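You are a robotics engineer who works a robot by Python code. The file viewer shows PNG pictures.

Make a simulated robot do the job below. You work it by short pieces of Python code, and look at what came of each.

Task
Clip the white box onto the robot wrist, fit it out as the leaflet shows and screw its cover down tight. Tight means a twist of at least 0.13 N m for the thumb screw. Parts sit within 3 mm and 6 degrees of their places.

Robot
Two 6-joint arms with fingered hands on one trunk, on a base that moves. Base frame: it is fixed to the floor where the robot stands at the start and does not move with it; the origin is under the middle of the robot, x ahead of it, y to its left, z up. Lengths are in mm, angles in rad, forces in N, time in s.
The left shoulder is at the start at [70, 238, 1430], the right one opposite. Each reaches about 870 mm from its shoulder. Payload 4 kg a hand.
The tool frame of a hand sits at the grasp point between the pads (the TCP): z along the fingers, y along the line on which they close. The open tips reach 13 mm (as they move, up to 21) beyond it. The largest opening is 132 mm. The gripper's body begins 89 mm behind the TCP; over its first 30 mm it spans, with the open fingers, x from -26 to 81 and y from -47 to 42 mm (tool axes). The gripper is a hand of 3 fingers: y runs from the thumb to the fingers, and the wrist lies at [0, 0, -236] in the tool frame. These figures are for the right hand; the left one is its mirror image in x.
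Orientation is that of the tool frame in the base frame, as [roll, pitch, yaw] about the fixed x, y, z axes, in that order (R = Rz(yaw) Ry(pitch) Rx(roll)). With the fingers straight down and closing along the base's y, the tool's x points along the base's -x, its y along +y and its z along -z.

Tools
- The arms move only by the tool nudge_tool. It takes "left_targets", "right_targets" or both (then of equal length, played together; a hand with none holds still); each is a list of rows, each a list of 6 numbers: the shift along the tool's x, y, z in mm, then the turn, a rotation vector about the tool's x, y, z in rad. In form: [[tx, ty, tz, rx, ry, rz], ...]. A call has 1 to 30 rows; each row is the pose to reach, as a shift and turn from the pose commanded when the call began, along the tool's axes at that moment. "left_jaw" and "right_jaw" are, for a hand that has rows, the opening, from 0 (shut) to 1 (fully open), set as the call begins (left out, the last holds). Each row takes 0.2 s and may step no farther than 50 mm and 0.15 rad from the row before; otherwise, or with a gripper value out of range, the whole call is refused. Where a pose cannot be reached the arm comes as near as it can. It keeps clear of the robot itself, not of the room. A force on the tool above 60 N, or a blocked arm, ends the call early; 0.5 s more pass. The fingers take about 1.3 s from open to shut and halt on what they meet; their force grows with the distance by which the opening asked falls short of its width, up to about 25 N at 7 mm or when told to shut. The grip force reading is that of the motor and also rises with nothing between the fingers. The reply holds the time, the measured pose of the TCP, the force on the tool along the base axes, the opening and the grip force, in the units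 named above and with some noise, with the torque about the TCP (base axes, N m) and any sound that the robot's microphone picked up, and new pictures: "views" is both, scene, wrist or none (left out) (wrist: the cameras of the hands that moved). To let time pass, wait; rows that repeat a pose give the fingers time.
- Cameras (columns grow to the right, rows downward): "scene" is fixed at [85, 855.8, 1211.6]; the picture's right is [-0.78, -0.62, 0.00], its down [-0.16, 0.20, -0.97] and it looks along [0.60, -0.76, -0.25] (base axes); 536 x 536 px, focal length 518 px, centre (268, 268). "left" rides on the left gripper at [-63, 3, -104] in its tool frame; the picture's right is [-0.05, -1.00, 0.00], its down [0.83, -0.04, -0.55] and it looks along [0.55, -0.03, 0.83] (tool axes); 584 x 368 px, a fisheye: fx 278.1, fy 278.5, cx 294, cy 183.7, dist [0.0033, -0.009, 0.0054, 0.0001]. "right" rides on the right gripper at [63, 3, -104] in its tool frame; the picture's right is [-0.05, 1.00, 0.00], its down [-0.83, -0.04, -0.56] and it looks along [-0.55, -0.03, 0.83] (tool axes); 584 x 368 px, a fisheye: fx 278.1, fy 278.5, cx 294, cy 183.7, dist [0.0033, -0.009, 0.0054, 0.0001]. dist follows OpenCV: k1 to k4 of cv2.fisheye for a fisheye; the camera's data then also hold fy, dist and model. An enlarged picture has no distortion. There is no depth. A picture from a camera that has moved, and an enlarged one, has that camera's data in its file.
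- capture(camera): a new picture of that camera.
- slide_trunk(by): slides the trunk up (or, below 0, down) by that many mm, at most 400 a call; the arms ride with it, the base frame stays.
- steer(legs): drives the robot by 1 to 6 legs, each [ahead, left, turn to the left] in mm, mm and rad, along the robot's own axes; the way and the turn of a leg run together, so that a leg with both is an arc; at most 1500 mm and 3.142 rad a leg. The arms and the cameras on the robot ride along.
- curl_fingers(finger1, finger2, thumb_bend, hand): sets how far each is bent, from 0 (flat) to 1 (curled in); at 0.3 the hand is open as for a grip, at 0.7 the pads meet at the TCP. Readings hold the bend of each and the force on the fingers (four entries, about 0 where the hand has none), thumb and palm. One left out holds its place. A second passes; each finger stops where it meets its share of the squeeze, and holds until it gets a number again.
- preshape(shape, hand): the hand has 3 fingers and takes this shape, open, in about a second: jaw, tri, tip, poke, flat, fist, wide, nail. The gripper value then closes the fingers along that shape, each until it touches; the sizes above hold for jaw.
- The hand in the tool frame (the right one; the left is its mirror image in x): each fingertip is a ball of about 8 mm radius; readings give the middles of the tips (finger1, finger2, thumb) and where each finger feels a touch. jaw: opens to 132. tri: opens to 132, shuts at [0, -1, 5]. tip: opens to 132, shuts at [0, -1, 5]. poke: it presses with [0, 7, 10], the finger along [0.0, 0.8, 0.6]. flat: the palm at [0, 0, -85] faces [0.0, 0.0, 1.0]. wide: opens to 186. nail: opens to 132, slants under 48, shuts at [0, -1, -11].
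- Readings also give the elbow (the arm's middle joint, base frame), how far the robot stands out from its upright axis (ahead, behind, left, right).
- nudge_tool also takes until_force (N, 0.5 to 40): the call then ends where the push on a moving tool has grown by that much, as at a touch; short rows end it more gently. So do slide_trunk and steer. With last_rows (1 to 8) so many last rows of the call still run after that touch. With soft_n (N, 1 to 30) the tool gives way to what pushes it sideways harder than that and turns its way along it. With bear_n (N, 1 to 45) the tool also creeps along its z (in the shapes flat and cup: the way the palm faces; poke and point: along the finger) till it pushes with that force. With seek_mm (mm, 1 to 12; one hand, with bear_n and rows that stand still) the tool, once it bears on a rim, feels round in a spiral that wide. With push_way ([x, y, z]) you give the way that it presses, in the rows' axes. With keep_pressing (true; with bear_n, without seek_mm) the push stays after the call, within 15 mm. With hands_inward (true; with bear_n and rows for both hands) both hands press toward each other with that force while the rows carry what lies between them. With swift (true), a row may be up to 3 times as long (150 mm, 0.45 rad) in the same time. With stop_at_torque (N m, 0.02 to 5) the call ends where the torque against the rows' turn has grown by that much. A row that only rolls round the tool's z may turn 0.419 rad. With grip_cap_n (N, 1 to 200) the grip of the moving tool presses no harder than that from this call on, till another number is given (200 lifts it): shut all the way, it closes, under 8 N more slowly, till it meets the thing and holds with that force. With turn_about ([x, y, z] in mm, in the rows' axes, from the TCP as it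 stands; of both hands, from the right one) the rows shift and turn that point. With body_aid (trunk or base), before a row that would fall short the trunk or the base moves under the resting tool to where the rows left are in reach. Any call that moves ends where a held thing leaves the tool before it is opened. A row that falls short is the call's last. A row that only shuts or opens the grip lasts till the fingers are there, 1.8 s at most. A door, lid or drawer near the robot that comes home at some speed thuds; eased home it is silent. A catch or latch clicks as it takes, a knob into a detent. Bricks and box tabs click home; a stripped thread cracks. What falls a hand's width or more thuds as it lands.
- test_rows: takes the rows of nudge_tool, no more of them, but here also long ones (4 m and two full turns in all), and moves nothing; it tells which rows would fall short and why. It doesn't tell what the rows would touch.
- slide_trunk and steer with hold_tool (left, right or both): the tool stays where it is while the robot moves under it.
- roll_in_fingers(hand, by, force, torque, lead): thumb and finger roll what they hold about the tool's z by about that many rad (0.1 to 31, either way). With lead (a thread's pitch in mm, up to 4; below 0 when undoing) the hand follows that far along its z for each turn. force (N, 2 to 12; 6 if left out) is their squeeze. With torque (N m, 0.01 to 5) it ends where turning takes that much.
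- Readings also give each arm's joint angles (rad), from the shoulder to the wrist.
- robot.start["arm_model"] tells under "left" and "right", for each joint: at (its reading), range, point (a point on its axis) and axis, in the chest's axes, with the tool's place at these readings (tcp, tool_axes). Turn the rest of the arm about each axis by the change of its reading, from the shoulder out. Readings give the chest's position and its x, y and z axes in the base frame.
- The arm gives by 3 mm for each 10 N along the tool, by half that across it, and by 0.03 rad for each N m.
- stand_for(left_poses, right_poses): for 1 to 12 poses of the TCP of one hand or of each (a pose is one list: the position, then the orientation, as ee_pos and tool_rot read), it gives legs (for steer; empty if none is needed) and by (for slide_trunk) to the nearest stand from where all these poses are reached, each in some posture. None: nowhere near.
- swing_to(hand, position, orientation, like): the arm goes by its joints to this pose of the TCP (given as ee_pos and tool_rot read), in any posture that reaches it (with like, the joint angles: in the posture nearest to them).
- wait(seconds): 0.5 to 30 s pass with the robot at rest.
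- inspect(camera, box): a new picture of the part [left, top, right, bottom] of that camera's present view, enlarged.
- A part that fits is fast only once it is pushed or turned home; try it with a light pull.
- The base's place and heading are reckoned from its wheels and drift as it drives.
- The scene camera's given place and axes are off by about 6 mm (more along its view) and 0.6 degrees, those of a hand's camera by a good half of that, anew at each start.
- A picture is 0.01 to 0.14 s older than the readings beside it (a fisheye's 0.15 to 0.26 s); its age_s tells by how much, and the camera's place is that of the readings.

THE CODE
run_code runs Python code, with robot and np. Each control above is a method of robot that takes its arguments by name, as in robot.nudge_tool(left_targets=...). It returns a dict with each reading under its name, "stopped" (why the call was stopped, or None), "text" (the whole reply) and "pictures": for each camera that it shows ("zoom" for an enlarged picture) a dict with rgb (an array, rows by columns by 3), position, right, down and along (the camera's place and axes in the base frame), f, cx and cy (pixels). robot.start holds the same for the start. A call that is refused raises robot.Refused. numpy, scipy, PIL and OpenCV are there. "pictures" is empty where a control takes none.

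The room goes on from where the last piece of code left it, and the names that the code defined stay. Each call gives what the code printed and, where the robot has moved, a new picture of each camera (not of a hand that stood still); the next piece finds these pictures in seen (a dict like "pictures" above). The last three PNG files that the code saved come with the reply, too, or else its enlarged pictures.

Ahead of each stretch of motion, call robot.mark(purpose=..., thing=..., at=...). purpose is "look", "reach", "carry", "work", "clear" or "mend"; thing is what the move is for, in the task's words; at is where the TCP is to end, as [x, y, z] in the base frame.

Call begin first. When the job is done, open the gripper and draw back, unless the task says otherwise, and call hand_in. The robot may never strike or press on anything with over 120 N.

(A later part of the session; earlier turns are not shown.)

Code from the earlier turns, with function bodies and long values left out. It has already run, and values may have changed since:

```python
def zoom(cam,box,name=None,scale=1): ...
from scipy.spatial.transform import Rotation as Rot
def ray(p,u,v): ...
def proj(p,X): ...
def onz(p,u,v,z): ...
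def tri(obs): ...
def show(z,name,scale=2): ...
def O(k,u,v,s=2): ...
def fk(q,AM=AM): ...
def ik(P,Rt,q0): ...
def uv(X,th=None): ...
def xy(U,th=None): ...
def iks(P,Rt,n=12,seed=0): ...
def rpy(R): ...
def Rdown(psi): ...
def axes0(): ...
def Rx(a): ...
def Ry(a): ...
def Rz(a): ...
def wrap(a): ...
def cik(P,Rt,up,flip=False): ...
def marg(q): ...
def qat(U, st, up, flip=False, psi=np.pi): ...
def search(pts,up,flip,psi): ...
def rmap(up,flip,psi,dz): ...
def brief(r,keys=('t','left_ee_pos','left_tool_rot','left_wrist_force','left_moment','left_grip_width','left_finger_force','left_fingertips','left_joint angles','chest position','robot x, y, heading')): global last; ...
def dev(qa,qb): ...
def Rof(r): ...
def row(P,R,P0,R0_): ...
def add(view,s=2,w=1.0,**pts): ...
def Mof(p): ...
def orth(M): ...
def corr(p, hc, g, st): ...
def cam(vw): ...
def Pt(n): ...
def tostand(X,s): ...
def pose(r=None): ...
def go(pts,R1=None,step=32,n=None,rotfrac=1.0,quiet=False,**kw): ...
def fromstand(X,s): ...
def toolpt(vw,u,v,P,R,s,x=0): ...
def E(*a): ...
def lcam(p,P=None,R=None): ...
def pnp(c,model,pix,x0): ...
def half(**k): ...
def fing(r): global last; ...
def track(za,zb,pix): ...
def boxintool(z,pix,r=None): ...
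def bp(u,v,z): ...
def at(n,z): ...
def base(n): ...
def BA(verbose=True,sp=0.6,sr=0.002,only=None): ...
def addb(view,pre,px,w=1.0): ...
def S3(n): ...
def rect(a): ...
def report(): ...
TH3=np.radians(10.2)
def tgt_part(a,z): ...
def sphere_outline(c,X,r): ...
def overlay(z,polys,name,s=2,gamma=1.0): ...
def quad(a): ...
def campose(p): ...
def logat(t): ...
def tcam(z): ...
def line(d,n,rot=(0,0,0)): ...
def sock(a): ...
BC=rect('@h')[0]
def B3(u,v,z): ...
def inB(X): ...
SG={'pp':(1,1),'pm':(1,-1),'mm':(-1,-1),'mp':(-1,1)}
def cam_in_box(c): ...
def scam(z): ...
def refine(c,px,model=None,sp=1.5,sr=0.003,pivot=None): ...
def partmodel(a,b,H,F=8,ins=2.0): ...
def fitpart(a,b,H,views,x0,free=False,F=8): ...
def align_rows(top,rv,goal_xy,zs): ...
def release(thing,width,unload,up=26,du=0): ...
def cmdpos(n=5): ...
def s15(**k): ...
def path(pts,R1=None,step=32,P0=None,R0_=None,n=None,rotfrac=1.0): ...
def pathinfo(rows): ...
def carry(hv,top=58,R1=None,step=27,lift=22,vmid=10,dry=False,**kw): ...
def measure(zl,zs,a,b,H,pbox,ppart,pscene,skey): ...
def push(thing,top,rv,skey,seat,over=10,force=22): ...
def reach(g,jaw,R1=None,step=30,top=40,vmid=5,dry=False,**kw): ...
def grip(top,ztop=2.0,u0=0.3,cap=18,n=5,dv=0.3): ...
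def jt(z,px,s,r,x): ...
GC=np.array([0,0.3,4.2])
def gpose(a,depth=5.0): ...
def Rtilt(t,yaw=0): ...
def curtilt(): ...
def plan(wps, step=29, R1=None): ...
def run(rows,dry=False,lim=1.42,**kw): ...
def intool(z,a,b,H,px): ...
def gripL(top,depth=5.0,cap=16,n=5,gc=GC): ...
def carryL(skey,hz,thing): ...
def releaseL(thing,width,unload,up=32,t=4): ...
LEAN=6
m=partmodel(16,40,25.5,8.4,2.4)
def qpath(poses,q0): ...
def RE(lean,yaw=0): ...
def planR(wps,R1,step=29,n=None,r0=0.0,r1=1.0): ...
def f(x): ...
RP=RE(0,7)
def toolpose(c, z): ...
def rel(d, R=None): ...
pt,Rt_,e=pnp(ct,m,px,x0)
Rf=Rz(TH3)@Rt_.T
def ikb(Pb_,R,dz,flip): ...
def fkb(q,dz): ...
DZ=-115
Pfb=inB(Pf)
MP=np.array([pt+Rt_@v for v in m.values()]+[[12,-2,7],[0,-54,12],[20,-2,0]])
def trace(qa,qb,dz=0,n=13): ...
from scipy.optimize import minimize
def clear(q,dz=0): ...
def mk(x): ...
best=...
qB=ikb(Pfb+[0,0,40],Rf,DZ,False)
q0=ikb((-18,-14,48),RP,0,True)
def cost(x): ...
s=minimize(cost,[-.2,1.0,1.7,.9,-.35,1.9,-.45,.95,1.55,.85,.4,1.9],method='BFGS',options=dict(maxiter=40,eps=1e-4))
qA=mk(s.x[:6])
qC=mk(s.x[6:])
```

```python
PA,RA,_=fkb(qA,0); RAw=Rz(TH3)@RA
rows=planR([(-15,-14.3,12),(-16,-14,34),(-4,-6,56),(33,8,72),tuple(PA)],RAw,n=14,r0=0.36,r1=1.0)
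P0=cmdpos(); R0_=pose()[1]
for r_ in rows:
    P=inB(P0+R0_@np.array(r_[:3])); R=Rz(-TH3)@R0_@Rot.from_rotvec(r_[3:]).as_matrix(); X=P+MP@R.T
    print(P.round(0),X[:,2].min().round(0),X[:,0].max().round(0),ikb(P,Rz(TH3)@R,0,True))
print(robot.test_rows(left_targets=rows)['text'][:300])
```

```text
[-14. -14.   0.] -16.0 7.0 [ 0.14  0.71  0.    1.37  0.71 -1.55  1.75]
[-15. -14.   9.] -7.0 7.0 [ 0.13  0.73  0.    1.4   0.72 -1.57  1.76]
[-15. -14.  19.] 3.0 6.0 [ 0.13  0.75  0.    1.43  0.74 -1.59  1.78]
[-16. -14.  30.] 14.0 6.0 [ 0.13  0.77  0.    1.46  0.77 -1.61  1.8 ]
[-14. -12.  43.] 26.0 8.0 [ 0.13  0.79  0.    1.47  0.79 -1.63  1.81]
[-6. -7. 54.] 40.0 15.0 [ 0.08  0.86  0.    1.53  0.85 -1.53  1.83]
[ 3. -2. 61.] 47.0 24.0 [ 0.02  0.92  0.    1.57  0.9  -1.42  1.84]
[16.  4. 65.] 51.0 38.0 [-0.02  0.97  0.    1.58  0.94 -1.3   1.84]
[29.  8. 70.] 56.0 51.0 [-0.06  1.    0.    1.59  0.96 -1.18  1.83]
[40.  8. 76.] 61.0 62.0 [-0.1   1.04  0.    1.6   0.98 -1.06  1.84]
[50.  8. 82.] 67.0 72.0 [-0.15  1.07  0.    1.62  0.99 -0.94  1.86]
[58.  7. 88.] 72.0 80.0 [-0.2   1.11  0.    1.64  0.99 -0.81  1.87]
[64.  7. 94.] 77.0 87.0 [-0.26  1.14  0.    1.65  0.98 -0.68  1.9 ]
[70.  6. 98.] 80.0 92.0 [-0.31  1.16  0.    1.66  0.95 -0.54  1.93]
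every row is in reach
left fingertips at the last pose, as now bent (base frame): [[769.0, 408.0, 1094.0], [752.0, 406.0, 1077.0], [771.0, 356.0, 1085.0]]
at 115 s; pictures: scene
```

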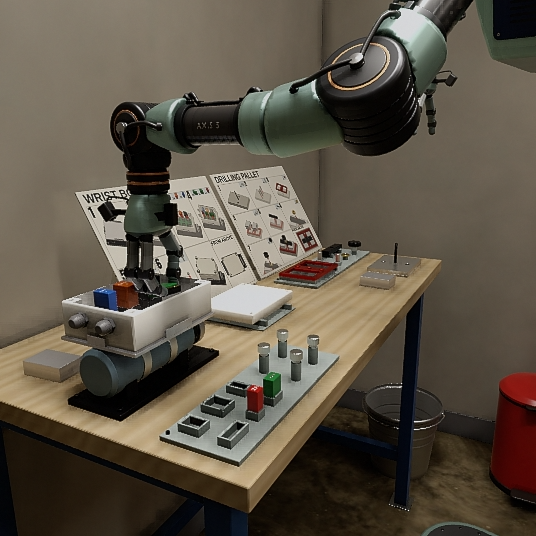

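```python
PC,RC,_=fkb(qC,0)
robot.mark(purpose='mend',thing='long green block',at=[float(a) for a in B3(*PC)])
r=robot.nudge_tool(left_targets=rows); fing(r); print(r['left_joint angles'],r['chest position'])
if r['stopped'] is None and r['left_finger forces'][4]>8:
    try:
        r=robot.swing_to(hand='left',position=[float(a) for a in B3(*PC)],orientation=[float(a) for a in rpy(Rz(TH3)@RC)],like=[float(a) for a in qC]); fing(r); print(r['left_joint angles'],r['chest position'])
    except robot.Refused as e: print('refused',e)
zl=zoom('left',[230,90,430,240],'a.png',2)
```

```text
t 117.9 pos [761.7, 410.0, 1083.6] F [0.0, -0.4, -0.2] M [0.05, 0.04, -0.02] w 37.1 ff [6.7, 6.8, 0.1, 0.0, 13.4, 0.0] 
   tips [[-11.6, -4.2, -3.0], [11.7, -1.5, -1.7], [0.5, -54.2, 3.5]] touch [[-11.4, -8.4, -1.8], [9.3, -6.6, 2.8], [-1.1, -48.0, -0.2]] 
[-0.318, 1.169, 0.0, 1.665, 0.939, -0.548, 1.958] [234.1, -127.4, 1483.1]
t 120.2 pos [710.6, 419.8, 1100.0] F [0.0, 0.5, 0.0] M [0.04, 0.04, -0.03] w 37.1 ff [6.8, 7.0, 0.0, 0.1, 13.3, 0.1] 
   tips [[-12.4, -3.8, -3.3], [12.1, -2.8, -2.5], [0.5, -54.2, 3.5]] touch [[-11.3, -9.0, -1.8], [8.4, -7.1, 2.4], [-1.0, -47.9, 0.6]] 
[-0.6, 1.009, 0.0, 1.475, 0.82, 0.562, 1.941] [233.8, -127.5, 1483.2]
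at 120 s; pictures: scene, left, a.png
```

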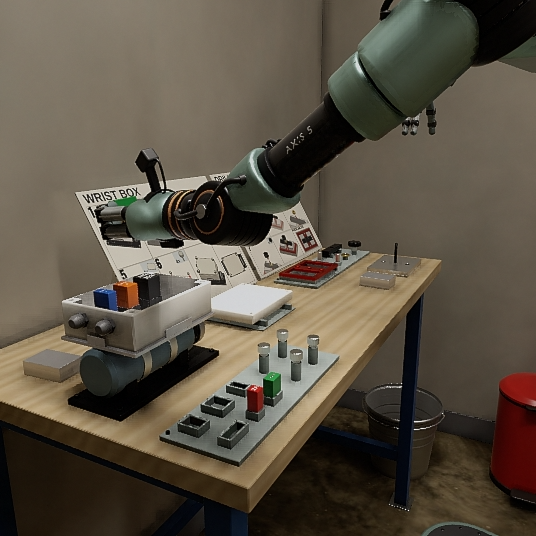

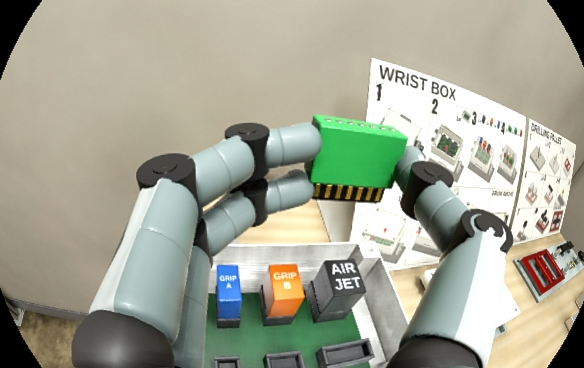

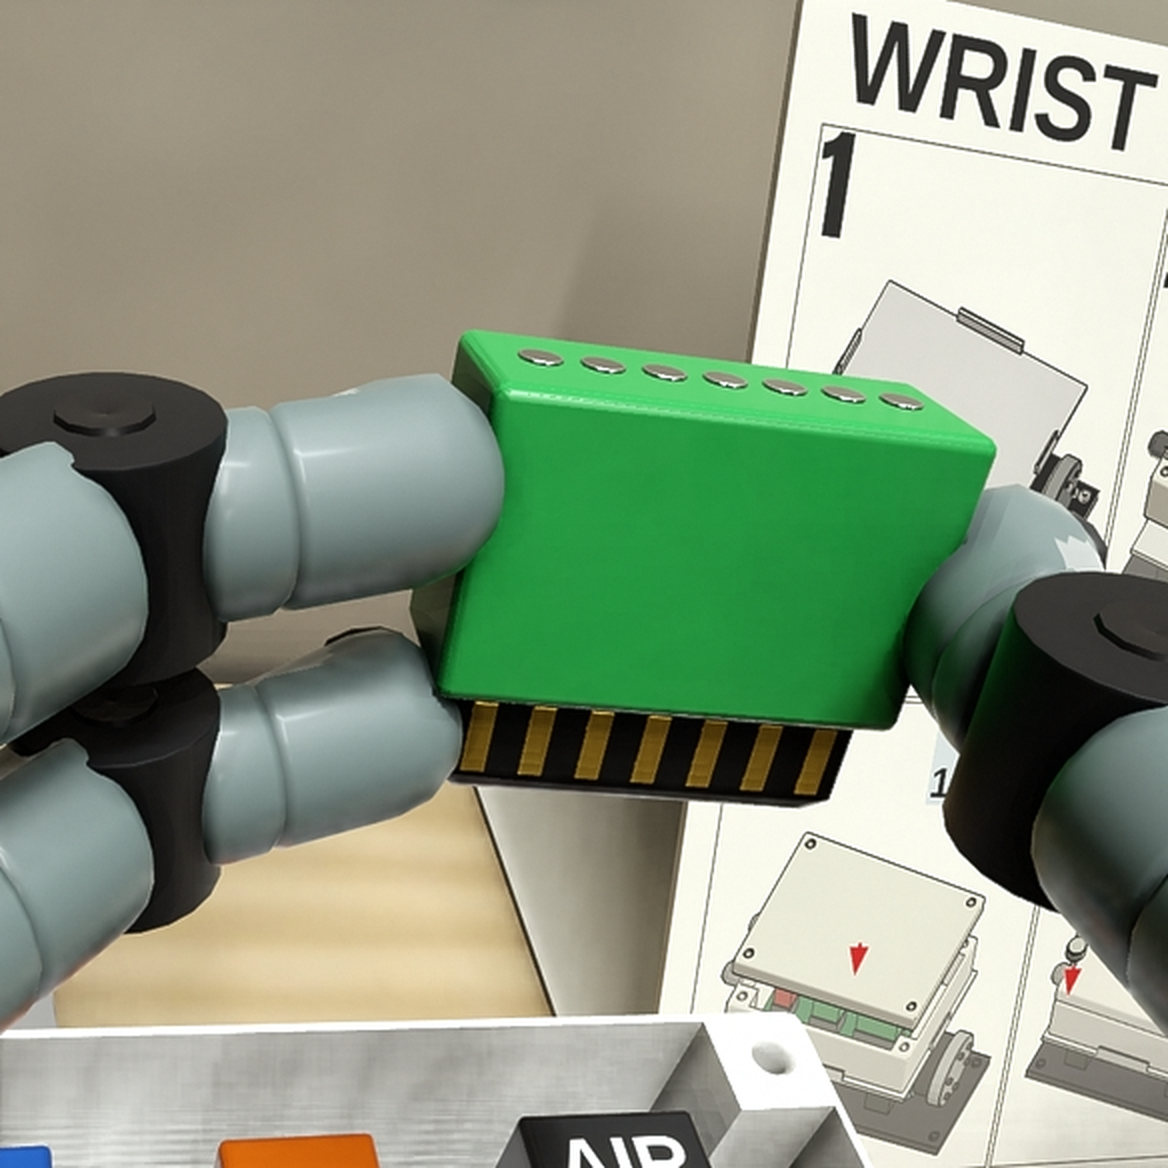

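```python
px=half(tpp=(465,329),tmp=(497,389),tmm=(999,443),tpm=(913,382),bmp=(441,695),bmm=(896,731),bpp=(409,608),fmp=(452,772),fmm=(830,800))
ct=tcam(zl); pt,Rt_,e=pnp(ct,m,px,np.r_[pt,Rot.from_matrix(Rt_).as_rotvec()]); print(pt,Rt_,e)
for n in m: print(n,(pt+Rt_@m[n]).round(1),(proj(ct,pt+Rt_@m[n])*2).round(0))
HC=np.array([-208.2,83.4,859.7-BC[2]])
Rf=Rz(TH3)@Rt_.T; Pfb=HC+[0,0,36+3]-Rt_.T@pt; print('final',Pfb,ikb(Pfb,Rf,DZ,False))
print('tips rel. to block top',(np.array(last['left_fingertips'])-pt)@Rt_)
MP=np.array([pt+Rt_@v for v in m.values()]+[[12,-2,7],[0,-54,12],[20,-2,0]])
PB_=Pfb+[0,0,25+115]
rows=planR([(-45,66,84),(-130,98,56),tuple(PB_)],Rf,n=11)
P0=cmdpos(); R0_=pose()[1]
for r_ in rows:
    P=inB(P0+R0_@np.array(r_[:3])); R=Rz(-TH3)@R0_@Rot.from_rotvec(r_[3:]).as_matrix(); X=P+MP@R.T
    print(P.round(0),X[:,2].min().round(0),X[:,0].max().round(0),ikb(P,Rz(TH3)@R,0,False))
print(robot.test_rows(left_targets=rows)['text'][:300])
```

```text
[-17.2 -28.6   7.3] [[ 0.08 -0.1  -0.99]
 [ 0.09  0.99 -0.09]
 [ 0.99 -0.09  0.09]] 1.3059722995578824
tpp [-18.5  -8.3  13.3] [464. 330.]
bpp [ 6.7 -6.  11. ] [413. 611.]
fpp [15.1 -7.5  8.4] [425. 706.]
tpm [-14.6 -47.5  16.7] [913. 382.]
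bpm [ 10.7 -45.1  14.4] [825. 646.]
fpm [ 18.6 -42.4  11.4] [787. 733.]
tmm [-15.9 -48.9   1.3] [1000.  444.]
bmm [  9.4 -46.6  -0.9] [895. 730.]
fmm [ 17.7 -43.5   0.3] [832. 798.]
tmp [-19.8  -9.8  -2.1] [499. 388.]
bmp [ 5.5 -7.4 -4.3] [439. 695.]
fmp [14.2 -8.6 -2.8] [444. 771.]
final [-211.39  110.68 -107.83] [-0.6   0.62  0.    0.75  0.47  1.38  2.08]
tips rel. to block top [[ -7.81  25.02  -7.97]
 [ -4.97  23.51 -32.3 ]
 [ -4.77 -26.81 -15.54]]
[ 11.  33. 108.] 88.0 25.0 [-0.61  0.98  0.    1.44  0.79  0.61  1.95]
[ -4.  43. 101.] 81.0 9.0 [-0.63  0.97  0.    1.41  0.79  0.67  1.94]
[-24.  55.  92.] 73.0 -11.0 [-0.66  0.95  0.    1.38  0.77  0.74  1.95]
[-47.  67.  83.] 64.0 -35.0 [-0.69  0.92  0.    1.33  0.75  0.82  1.96]
[-74.  79.  74.] 54.0 -61.0 [-0.72  0.89  0.    1.28  0.73  0.9   1.97]
[-101.   90.   65.] 45.0 -89.0 [-0.74  0.86  0.    1.23  0.7   0.98  1.98]
[-129.   98.   56.] 37.0 -117.0 [-0.75  0.82  0.    1.17  0.68  1.06  1.99]
[-155.  103.   48.] 29.0 -143.0 [-0.76  0.78  0.    1.11  0.65  1.13  2.  ]
[-178.  107.   42.] 22.0 -167.0 [-0.76  0.74  0.    1.05  0.62  1.2   2.01]
[-197.  110.   36.] 17.0 -186.0 [-0.75  0.7   0.    1.    0.6   1.26  2.01]
[-211.  111.   32.] 13.0 -200.0 [-0.73  0.68  0.    0.95  0.59  1.31  2.01]
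every row is in reach
left fingertips at the last pose, as now bent (base frame): [[462.0, 459.0, 1031.0], [465.0, 458.0, 1007.0], [474.0, 409.0, 1024.0]]
at 120 s; pictures: scene
```

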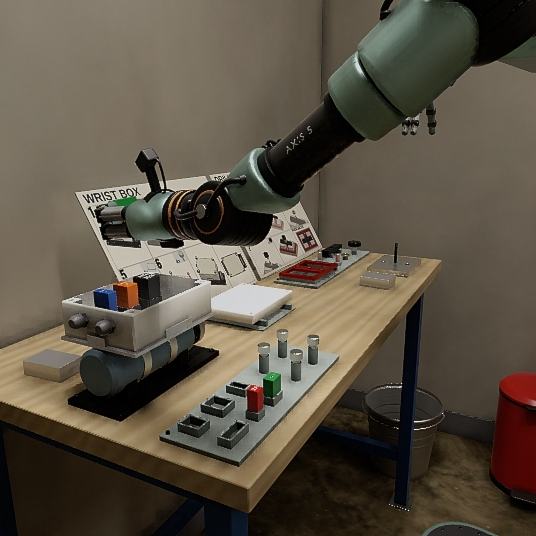

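```python
robot.mark(purpose='mend',thing='long green block',at=[float(a) for a in B3(*(Pfb+[0,0,25]))])
r=robot.nudge_tool(left_targets=rows); fing(r); print(r['left_joint angles'],r['chest position'])
if r['stopped'] is None and r['left_finger forces'][4]>8:
    r=robot.slide_trunk(by=-115); fing(r); print(r['left_joint angles'],r['chest position'],inB(pose()[0]))
zl=zoom('left',[220,95,430,305],'a.png',2)
zs=zoom('scene',[185,350,285,450],'b.png',2)
```

```text
t 122.8 pos [465.2, 462.1, 1020.2] F [0.4, 0.2, -0.2] M [0.02, 0.01, 0.02] w 37.1 ff [7.4, 7.0, 0.1, 0.0, 13.5, 0.0] 
   tips [[-12.4, -3.8, -3.3], [12.1, -2.8, -2.5], [0.5, -54.2, 3.5]] touch [[-10.2, -9.3, -2.4], [11.2, -7.9, -0.8], [-1.3, -48.0, 0.0]] 
[-0.752, 0.681, 0.0, 0.97, 0.604, 1.307, 2.002] [232.3, -126.1, 1484.6]
t 124.7 pos [464.3, 462.5, 905.0] F [0.2, -0.1, -0.3] M [0.0, 0.0, 0.02] w 37.1 ff [7.3, 6.9, 0.1, 0.0, 13.6, 0.0] 
   tips [[-12.4, -3.8, -3.3], [12.1, -2.8, -2.5], [0.5, -54.2, 3.5]] touch [[-10.3, -8.8, -2.4], [10.9, -7.5, -0.9], [-0.7, -47.6, -0.3]] 
[-0.74, 0.675, 0.0, 0.956, 0.595, 1.311, 2.007] [232.4, -126.7, 1370.6] [-213.67  110.95  -81.2 ]
at 125 s; pictures: scene, right, left, a.png, b.png
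```

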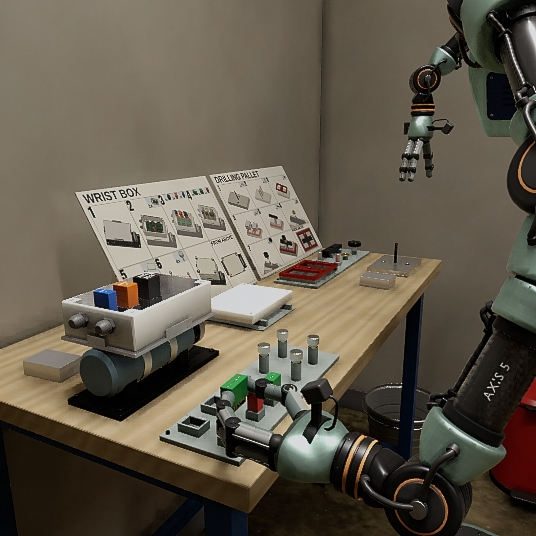

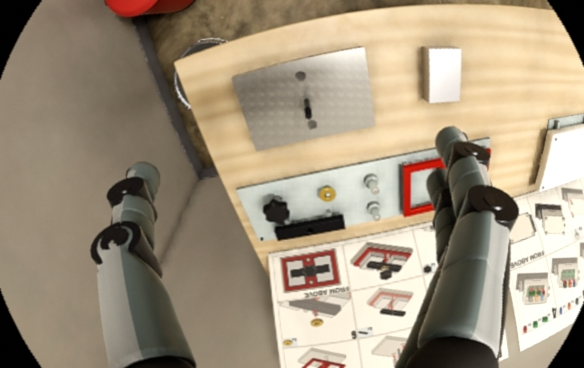

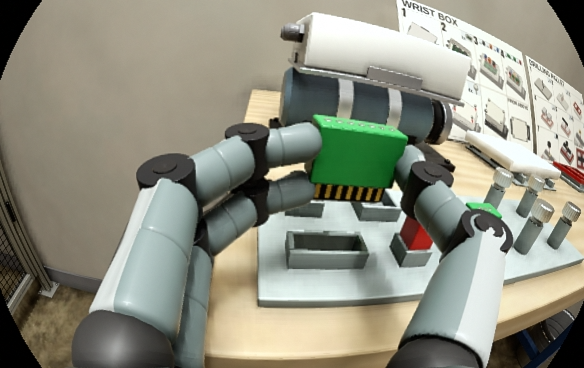

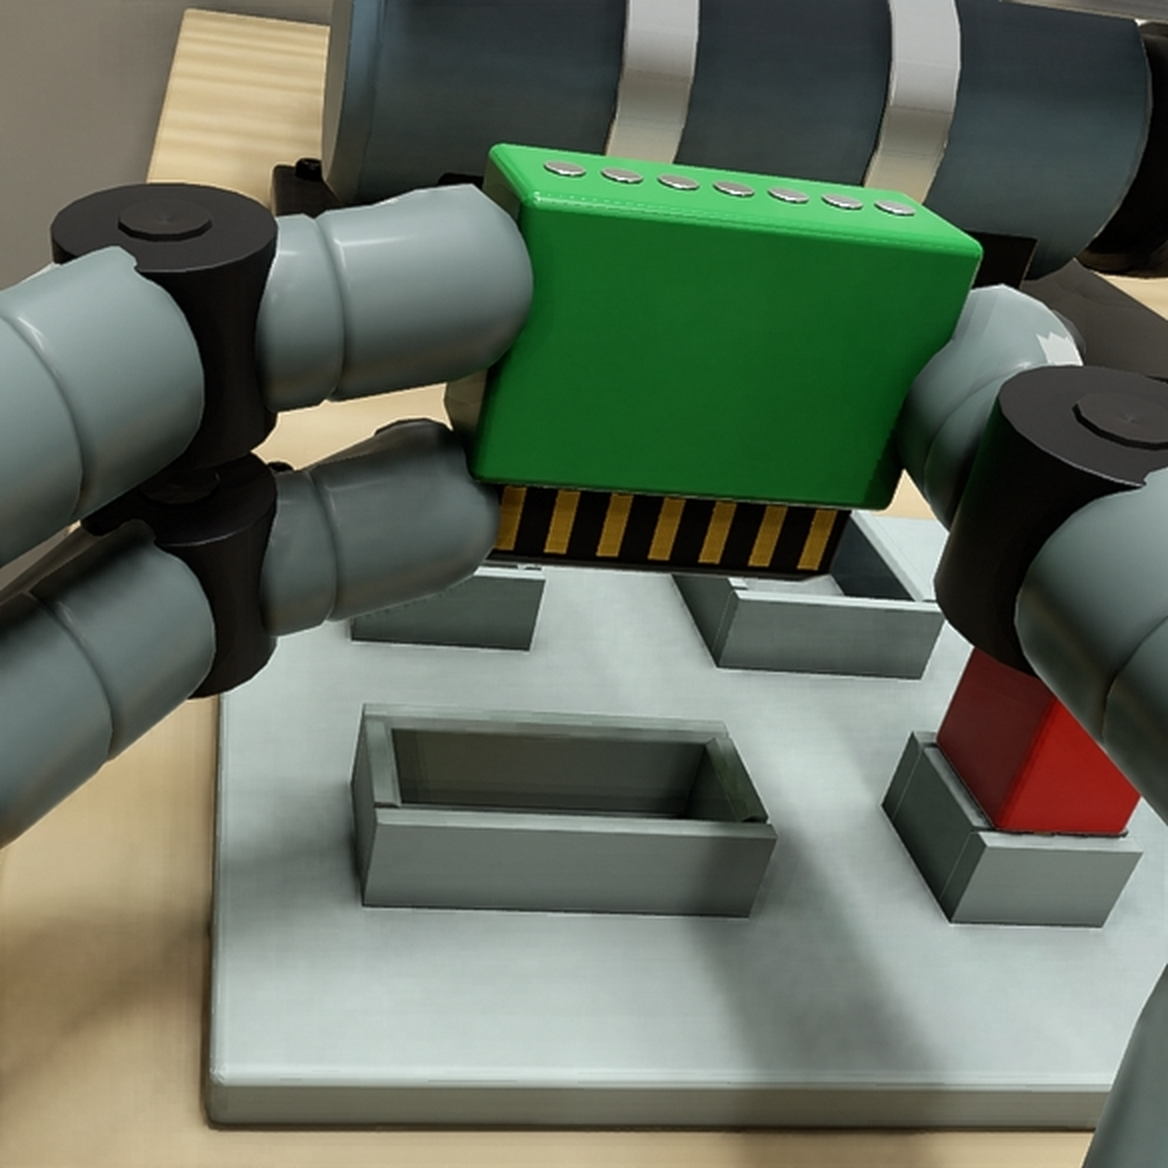

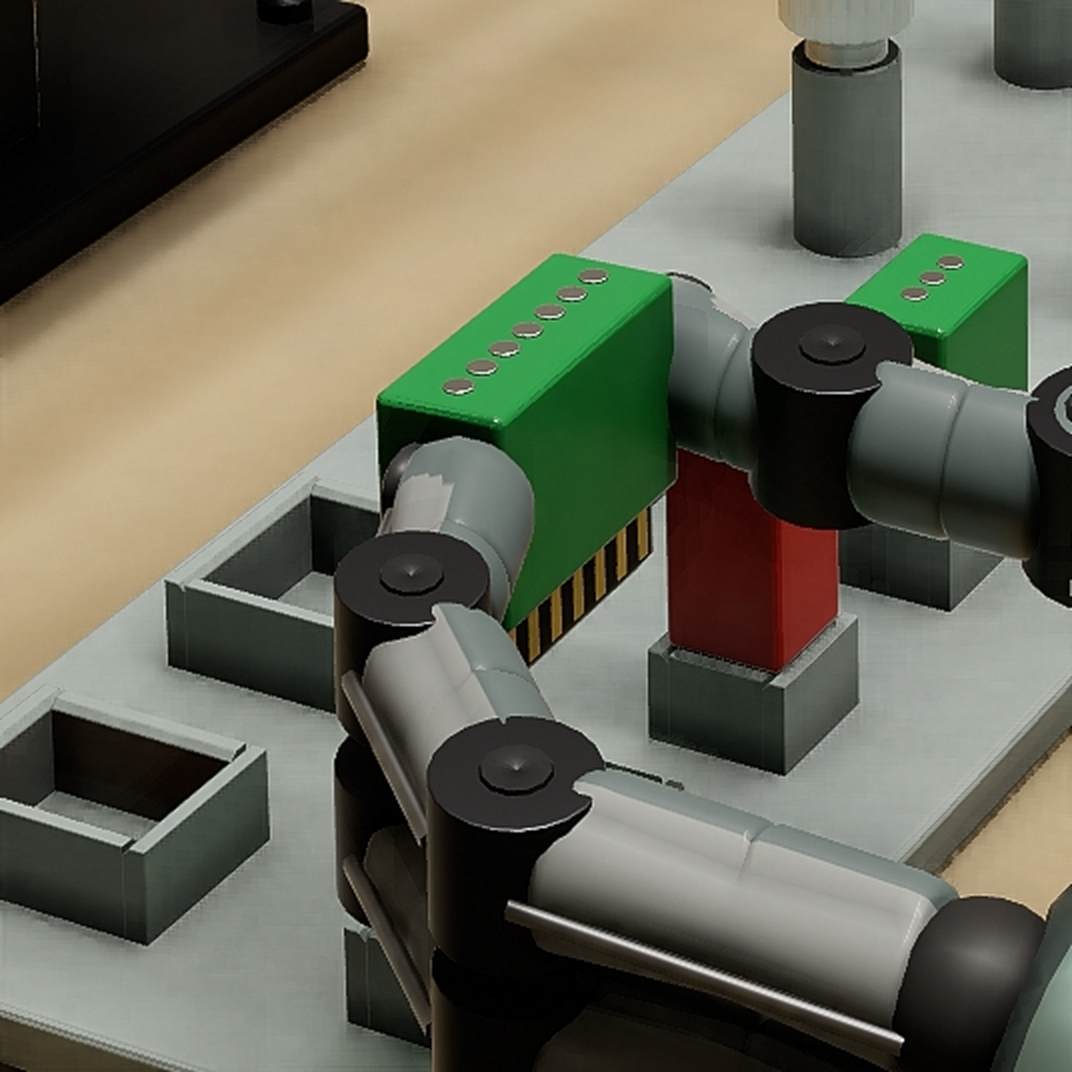

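```python
HM={}
for nm,cc,a,b in (('h',(-208.2,83.4),9.4,21.6),('r',(-208.2,28.2),9.4,9.5)):
    for s_,(i,j) in SG.items():
        HM[nm+'t'+s_]=np.array([cc[0]+i*a,cc[1]+j*b,859.6-BC[2]]); HM[nm+'b'+s_]=np.array([cc[0]+i*a,cc[1]+j*b,847.6-BC[2]])
ph=half(htpp=(365,705),htpm=(725,725),htmm=(777,833),htmp=(376,817),hbmp=(364,906),hbmm=(750,917),hbpp=(351,781),rtmp=(984,845),rtmm=(1142,852),rtpp=(914,733),rbmp=(951,922),rbmm=(1102,926),rbpp=(882,806))
c1=refine(cam_in_box(lcam(zl)),ph,HM,sp=3,sr=0.006)
print({n:(proj(c1,HM[n])*2).round(0) for n in ph})
c2=scam(zs)
print({n:(proj(c2,HM[n])*2).round(0) for n in ('rtmp','rtmm','rtpp','rbmp','rbmm','rbpp','hbpp','htpp')})
pl=half(tpp=(492,143),tmp=(527,200),tmm=(984,250),tpm=(903,191),bmp=(472,477),bmm=(888,507),fmm=(830,575))
ps=half(tpp=(377,399),tmp=(501,429),tmm=(672,276),tpm=(553,252),bmm=(676,480),fmm=(652,550))
for views in ([(c1,pl,1)],[(c2,ps,1)],[(c1,pl,1),(c2,ps,1)]):
    top,rv,foot=fitpart(16,40,25.5,views,np.array([-209,83,-62.]),False,8.4)
print(toolpose(c1,zl),inB(pose()[0]))
```

```text
cam shift [ 0.39 -1.82  1.35] [ 0.65 -3.21  6.08] rms 0.95
{'htpp': array([365., 703.]), 'htpm': array([724., 722.]), 'htmm': array([778., 836.]), 'htmp': array([378., 820.]), 'hbmp': array([363., 904.]), 'hbmm': array([748., 916.]), 'hbpp': array([352., 783.]), 'rtmp': array([986., 844.]), 'rtmm': array([1143.,  851.]), 'rtpp': array([913., 732.]), 'rbmp': array([949., 922.]), 'rbmm': array([1101.,  927.]), 'rbpp': array([882., 807.])}
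{'rtmp': array([785., 689.]), 'rtmm': array([859., 616.]), 'rtpp': array([650., 651.]), 'rbmp': array([786., 778.]), 'rbmm': array([860., 704.]), 'rbpp': array([651., 739.]), 'hbpp': array([ 349., 1025.]), 'htpp': array([346., 930.])}
  top [-210.04   82.47  -60.85] rot deg [ 0.3  -0.8   1.27] H,F,inset [25.37  8.61  2.04] foot [-209.54   82.66  -96.82] rms 0.55
  top [-209.92   81.74  -61.99] rot deg [ 0.02 -0.33  2.21] H,F,inset [25.5   8.41  2.05] foot [-209.72   81.76  -97.9 ] rms 0.41
  top [-210.63   82.75  -60.84] rot deg [ 0.49 -0.54  1.93] H,F,inset [25.24  8.59  2.07] foot [-210.3    83.06  -96.67] rms 1.19
(array([-213.59,  109.75,  -81.01]), array([[ 0.08,  0.09,  0.99],
       [-0.1 ,  0.99, -0.08],
       [-0.99, -0.09,  0.09]])) [-213.67  110.95  -81.2 ]
at 125 s; pictures: none, as the robot has not moved
```

```python
top=np.array([-210.2,82.4,-61.2]); rv=np.radians([0.3,-0.55,1.8]); Rp=Rot.from_rotvec(rv).as_matrix(); foot=top+Rp@[0,0,-35.9]
Pb=inB(pose()[0]); Pb=np.array([-213.6,110.3,-81.1]); Rb=Rz(-TH3)@pose()[1]
Rg=Rot.from_rotvec([np.radians(7),0,0]).as_matrix(); fg=np.array([-208.1,83.1,-126.6+1.8])
rows=[]
for s_,h in ((.35,22),(.7,15),(1,9),(1,5),(1,2.5),(1,1),(1,0)):
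    D=Rot.from_rotvec(Rot.from_matrix(Rg@Rp.T).as_rotvec()*s_).as_matrix(); f_=foot+(fg-foot)*s_; f_[2]=fg[2]+h
    rows.append(row(f_+D@(Pb-foot),D@Rb,Pb,Rb))
print(np.array(rows)); print(robot.test_rows(left_targets=rows)['text'][:200])
r=robot.nudge_tool(left_targets=rows,until_force=3); fing(r); print(r['left_joint angles'],r['chest position'],inB(pose()[0]))
zl=zoom('left',[220,85,430,295],'a.png',2)
zs=zoom('scene',[185,360,285,460],'b.png',2)
```

```text
[[ 4.65  0.05  0.61  0.01  0.01  0.04]
 [10.63  0.17  1.11  0.03  0.02  0.08]
 [15.77  0.24  1.53  0.04  0.03  0.11]
 [19.74  0.61  1.18  0.04  0.03  0.11]
 [22.22  0.84  0.96  0.04  0.03  0.11]
 [23.71  0.97  0.83  0.04  0.03  0.11]
 [24.7   1.07  0.75  0.04  0.03  0.11]]
every row is in reach
left fingertips at the last pose, as now bent (base frame): [[465.0, 457.0, 892.0], [468.0, 459.0, 868.0], [476.0, 408.0, 879.0]]
t 126.4 pos [468.8, 460.5, 882.1] F [0.1, 0.7, -0.2] M [0.01, -0.04, 0.01] w 37.1 ff [7.3, 7.0, 0.1, 0.0, 13.5, 0.0] 
   tips [[-12.4, -3.8, -3.3], [12.1, -2.8, -2.5], [0.5, -54.2, 3.5]] touch [[-9.7, -9.6, -1.4], [10.9, -8.6, -1.6], [-1.1, -48.4, 0.4]] 
[-0.614, 0.637, 0.0, 0.77, 0.447, 1.361, 1.988] [232.9, -126.8, 1370.6] [-209.6   108.18 -104.1 ]
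at 126 s; pictures: scene, left, a.png, b.png
```

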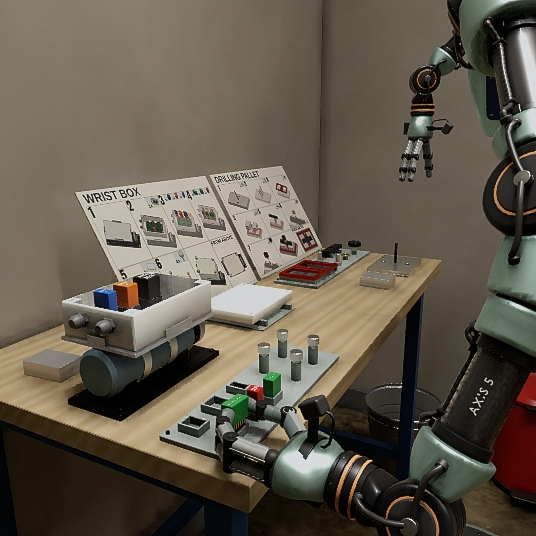

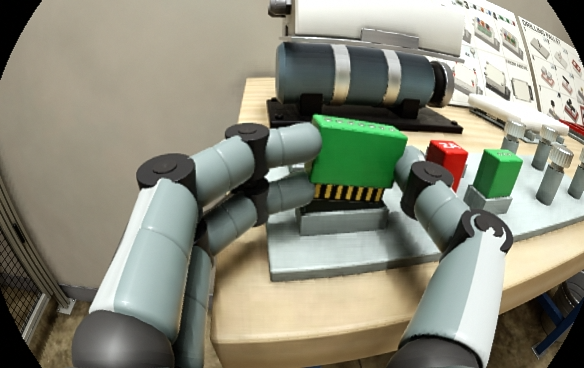

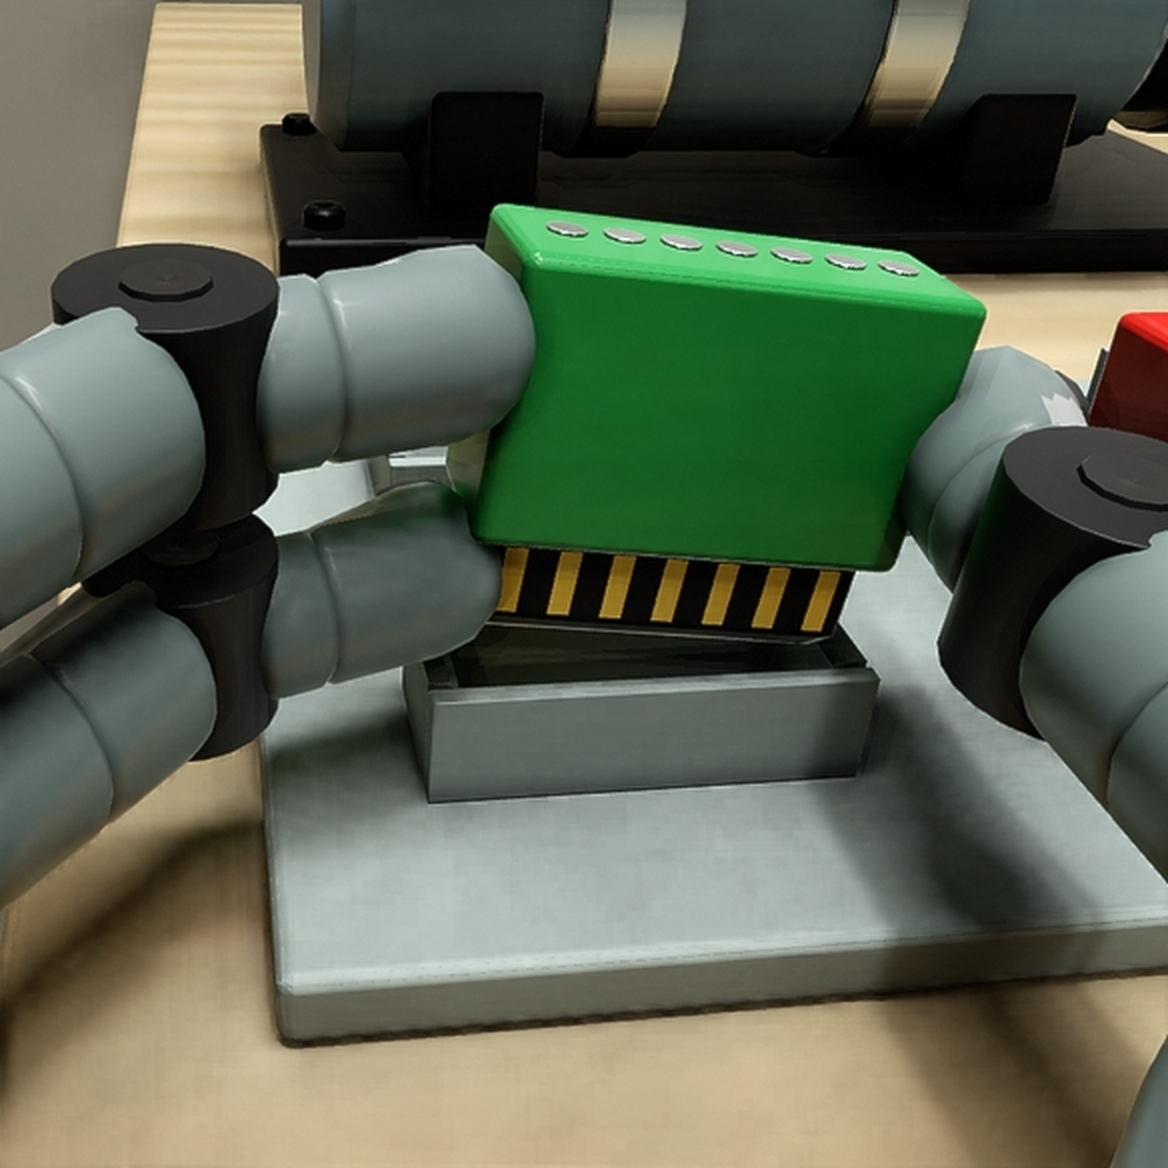

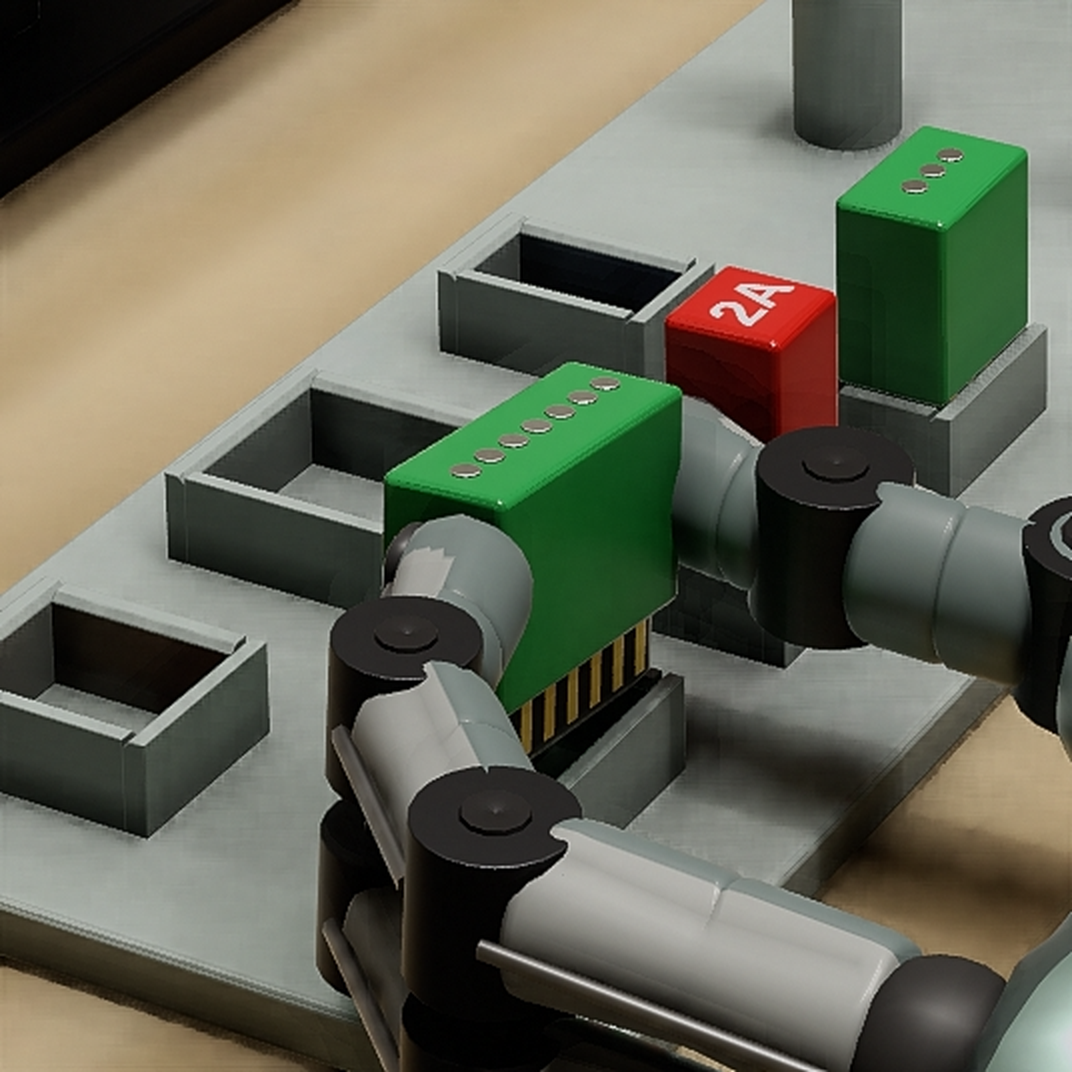

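```python
ph=half(htmm=(879,682),htmp=(436,702),hbmp=(429,802),hbmm=(856,775),hbpp=(403,690))
c1=refine(cam_in_box(lcam(zl)),ph,HM,sp=2,sr=0.005)
c2=scam(zs); print({n:(proj(c2,HM[n])*2).round(0) for n in ('htmm','hbmm','rbmp')})
pl=half(tpp=(495,204),tmp=(529,262),tmm=(988,311),tpm=(907,251),bmp=(474,540),bmm=(892,570),fmm=(833,636))
ps=half(tpp=(384,473),tmp=(504,507),tmm=(681,386),tpm=(565,360),bmm=(677,597),fmm=(649,667))
for views in ([(c1,pl,1)],[(c2,ps,1)],[(c1,pl,1),(c2,ps,1)]):
    top,rv,foot=fitpart(16,40,25.5,views,np.array([-209,80,-89.]),False,8.4)
Pq,Rq=toolpose(c1,zl); print(Pq,Pq+np.array(last['left_fingertips'])@Rq.T)
```

```text
cam shift [ 1.55 -1.04  2.4 ] [-1.22 -4.75  0.46] rms 0.91
{'htmm': array([685., 678.]), 'hbmm': array([687., 769.]), 'rbmp': array([786., 670.])}
  top [-208.31   79.5   -87.62] rot deg [ 6.33 -0.38 -1.15] H,F,inset [25.43  8.57  2.06] foot [-208.03   83.47 -123.4 ] rms 0.57
  top [-209.17   79.82  -87.79] rot deg [6.89 0.71 0.46] H,F,inset [25.5   8.38  2.04] foot [-209.64   84.13 -123.41] rms 0.59
  top [-209.28   79.91  -87.4 ] rot deg [ 6.77  0.09 -0.03] H,F,inset [25.25  8.54  2.08] foot [-209.33   84.14 -122.94] rms 1.14
[-210.95  108.93 -104.61] [[-215.53  105.48  -92.52]
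 [-212.96  106.55 -116.9 ]
 [-214.21   54.72 -105.74]]
at 126 s; pictures: none, as the robot has not moved
```

```python
r=robot.nudge_tool(left_targets=[rel((0.2,-0.4,-1.3)),rel((0.3,-0.7,-2.3))]); fing(r)
r=robot.curl_fingers(finger1=0.67,finger2=0.67,thumb_bend=0.41,hand='left'); fing(r); print([l for l in r['text'].split('\n') if 'heard' in l])
zl=zoom('left',[220,85,430,295],'a.png',2)
zs=zoom('scene',[185,360,285,460],'b.png',2)
```

```text
t 127.1 pos [469.9, 460.5, 880.5] F [-0.8, 0.1, 0.4] M [-0.01, -0.04, -0.03] w 37.1 ff [7.3, 7.1, 0.0, 0.1, 13.6, 0.0] 
   tips [[-12.4, -3.8, -3.3], [12.1, -2.8, -2.5], [0.5, -54.2, 3.5]] touch [[-9.8, -9.0, -2.4], [11.6, -7.5, -0.6], [-1.0, -48.5, -0.1]] 
t 127.9 pos [469.8, 460.4, 880.5] F [-0.18, -0.02, 0.02] M [0.0, 0.0, 0.04] w 59.0 ff [0.1, 0.1, 0.0, 0.0, 0.0, 0.1] 
   tips [[-11.6, 12.8, 4.6], [11.7, 13.0, 5.1], [-0.1, -60.3, 4.2]] touch None 
[]
at 128 s; pictures: scene, left, a.png, b.png
```

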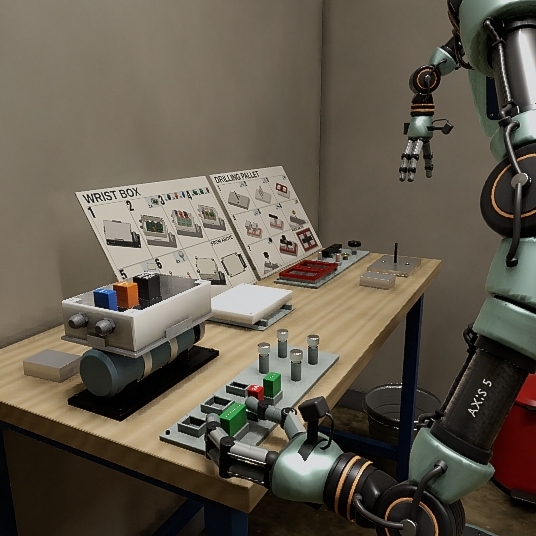

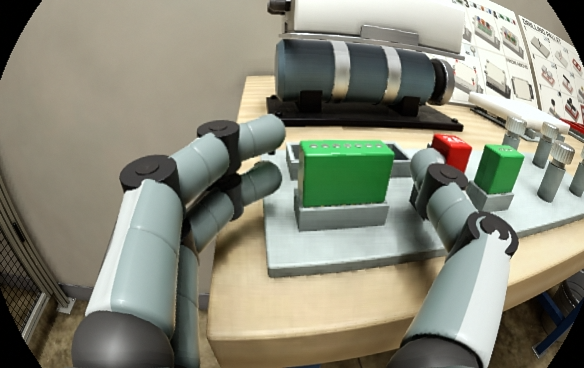

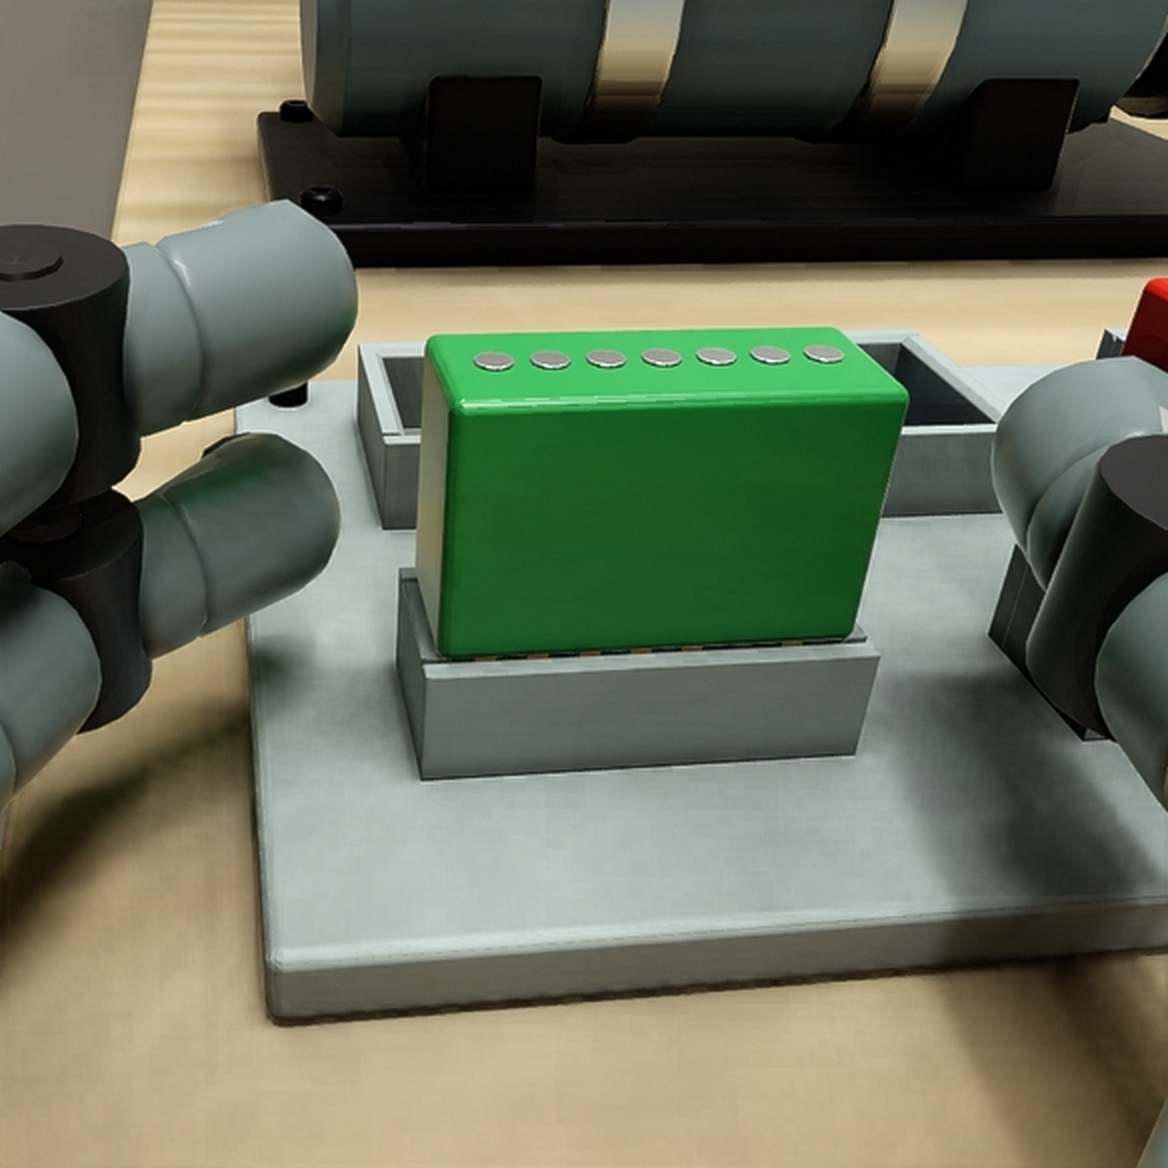

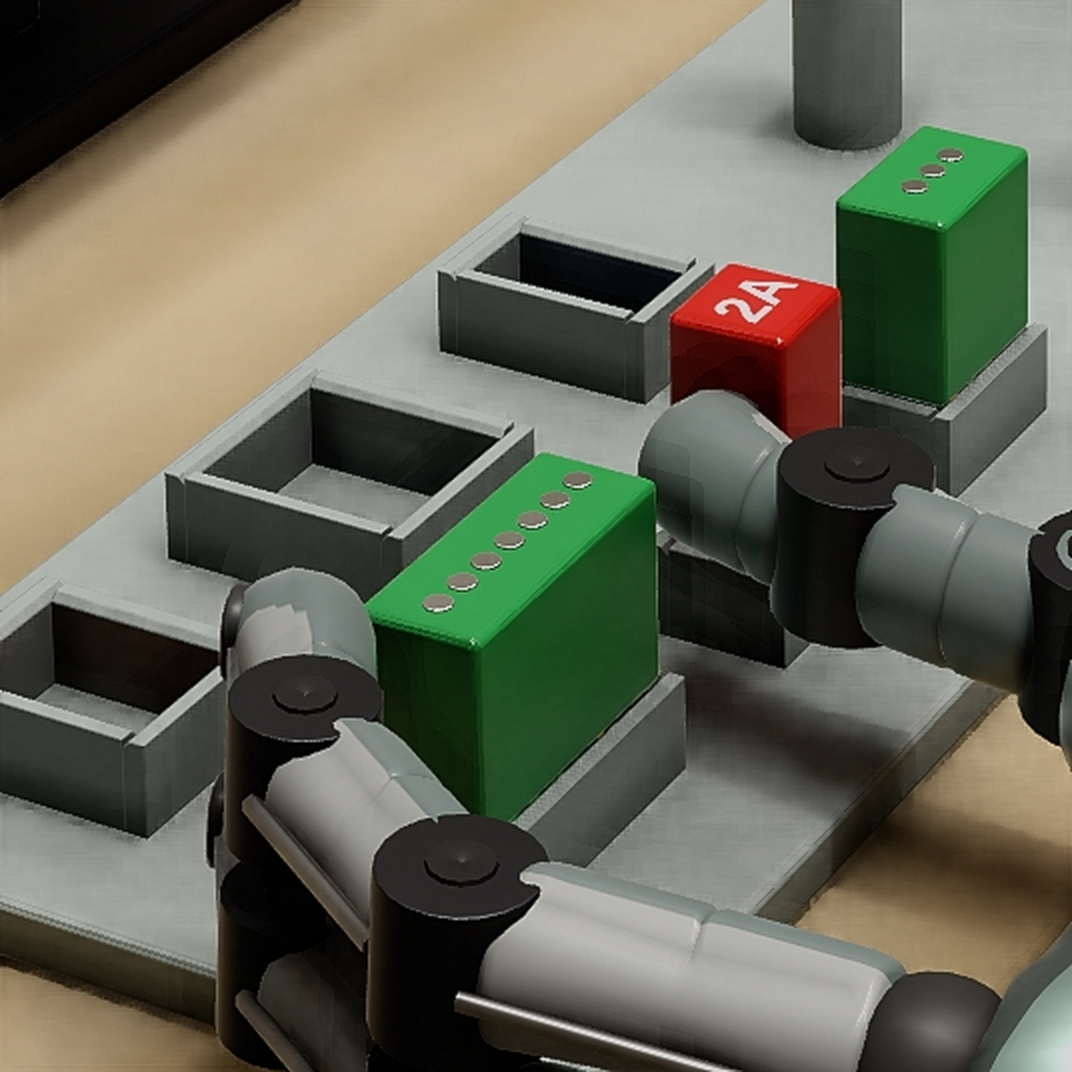

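```python
ps=half(tpp=(365,604),tmp=(476,649),tmm=(655,482),tpm=(545,452))
c2=scam(zs); print([onz(c2,*p,885.5-BC[2]).round(1) for p in ps.values()],np.mean([onz(c2,*p,885.5-BC[2]) for p in ps.values()],0))
ps=half(tpp=(670,313),tmp=(781,343),tmm=(840,289),tpm=(729,263)); print('red',np.mean([onz(c2,*p,889.6-BC[2]) for p in ps.values()],0))
print(LEAN,GC,inB(gpose('g7',4)),last['left_joint angles'])
Pn=inB(pose()[0]); Rn=pose()[1]
HP=np.array([[12,13,13],[-12,13,13],[0,-60,12],[20,13,5],[0,45,-30],[0,-80,-30],[26,0,-90],[26,45,-90],[26,-45,-90],[-81,0,-100],[40,0,-236]]); MP=HP[:6]
qs=ikb(Pn+[0,3,30],Rn,-113,False); print(qs)
for W,ln in (((-208,70,-40),6),((-208,60,-20),6),((-208,40,0),0),((-190,40,0),0)):
    qg=ikb(W,Rtilt(ln),0,True); print(W,qg)
    if qg is not None: trace(qs,qg,0,9); print([round(clear(qs+(qg-qs)*s)[0]) for s in np.linspace(0,1,9)])
```

```text
[array([-200. ,  101.7, -100.7]), array([-215.9,  104. , -100.7]), array([-215.3,   64. , -100.7]), array([-200.4,   63.9, -100.7])] [-207.91   83.4  -100.7 ]
red [-208.19   27.46  -96.6 ]
6 [0.  0.3 4.2] [-208.89   83.38 -100.57] [-0.6, 0.632, 0.0, 0.752, 0.438, 1.367, 1.993]
[-0.77  0.71  0.    0.98  0.58  1.29  1.92]
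Traceback (most recent call last):
  File "code118", line 10, in <module>
    qg=ikb(W,Rtilt(ln),0,True); print(W,qg)
  File "code104", line 2, in ikb
    def ikb(Pb_,R,dz,flip): return cik(Rz(0.011)@(B3(*Pb_)-CH-[0,0,dz]),Rz(0.011)@R,False,flip)
                                   ~~~^^^^^^^^^^^^^^^^^^^^^^^^^^^^^^^^^^^^^^^^^^^^^^^^^^^^^^^^^
  File "code11", line 5, in cik
    q4=np.interp(-d,-Dw[i0:],q4s[i0:]); a=np.interp(q4,q4s,W[:,0]); L=-np.interp(q4,q4s,W[:,2])
                                                           ~^^^^^
TypeError: tuple indices must be integers or slices, not tuple
at 128 s; pictures: none, as the robot has not moved
```

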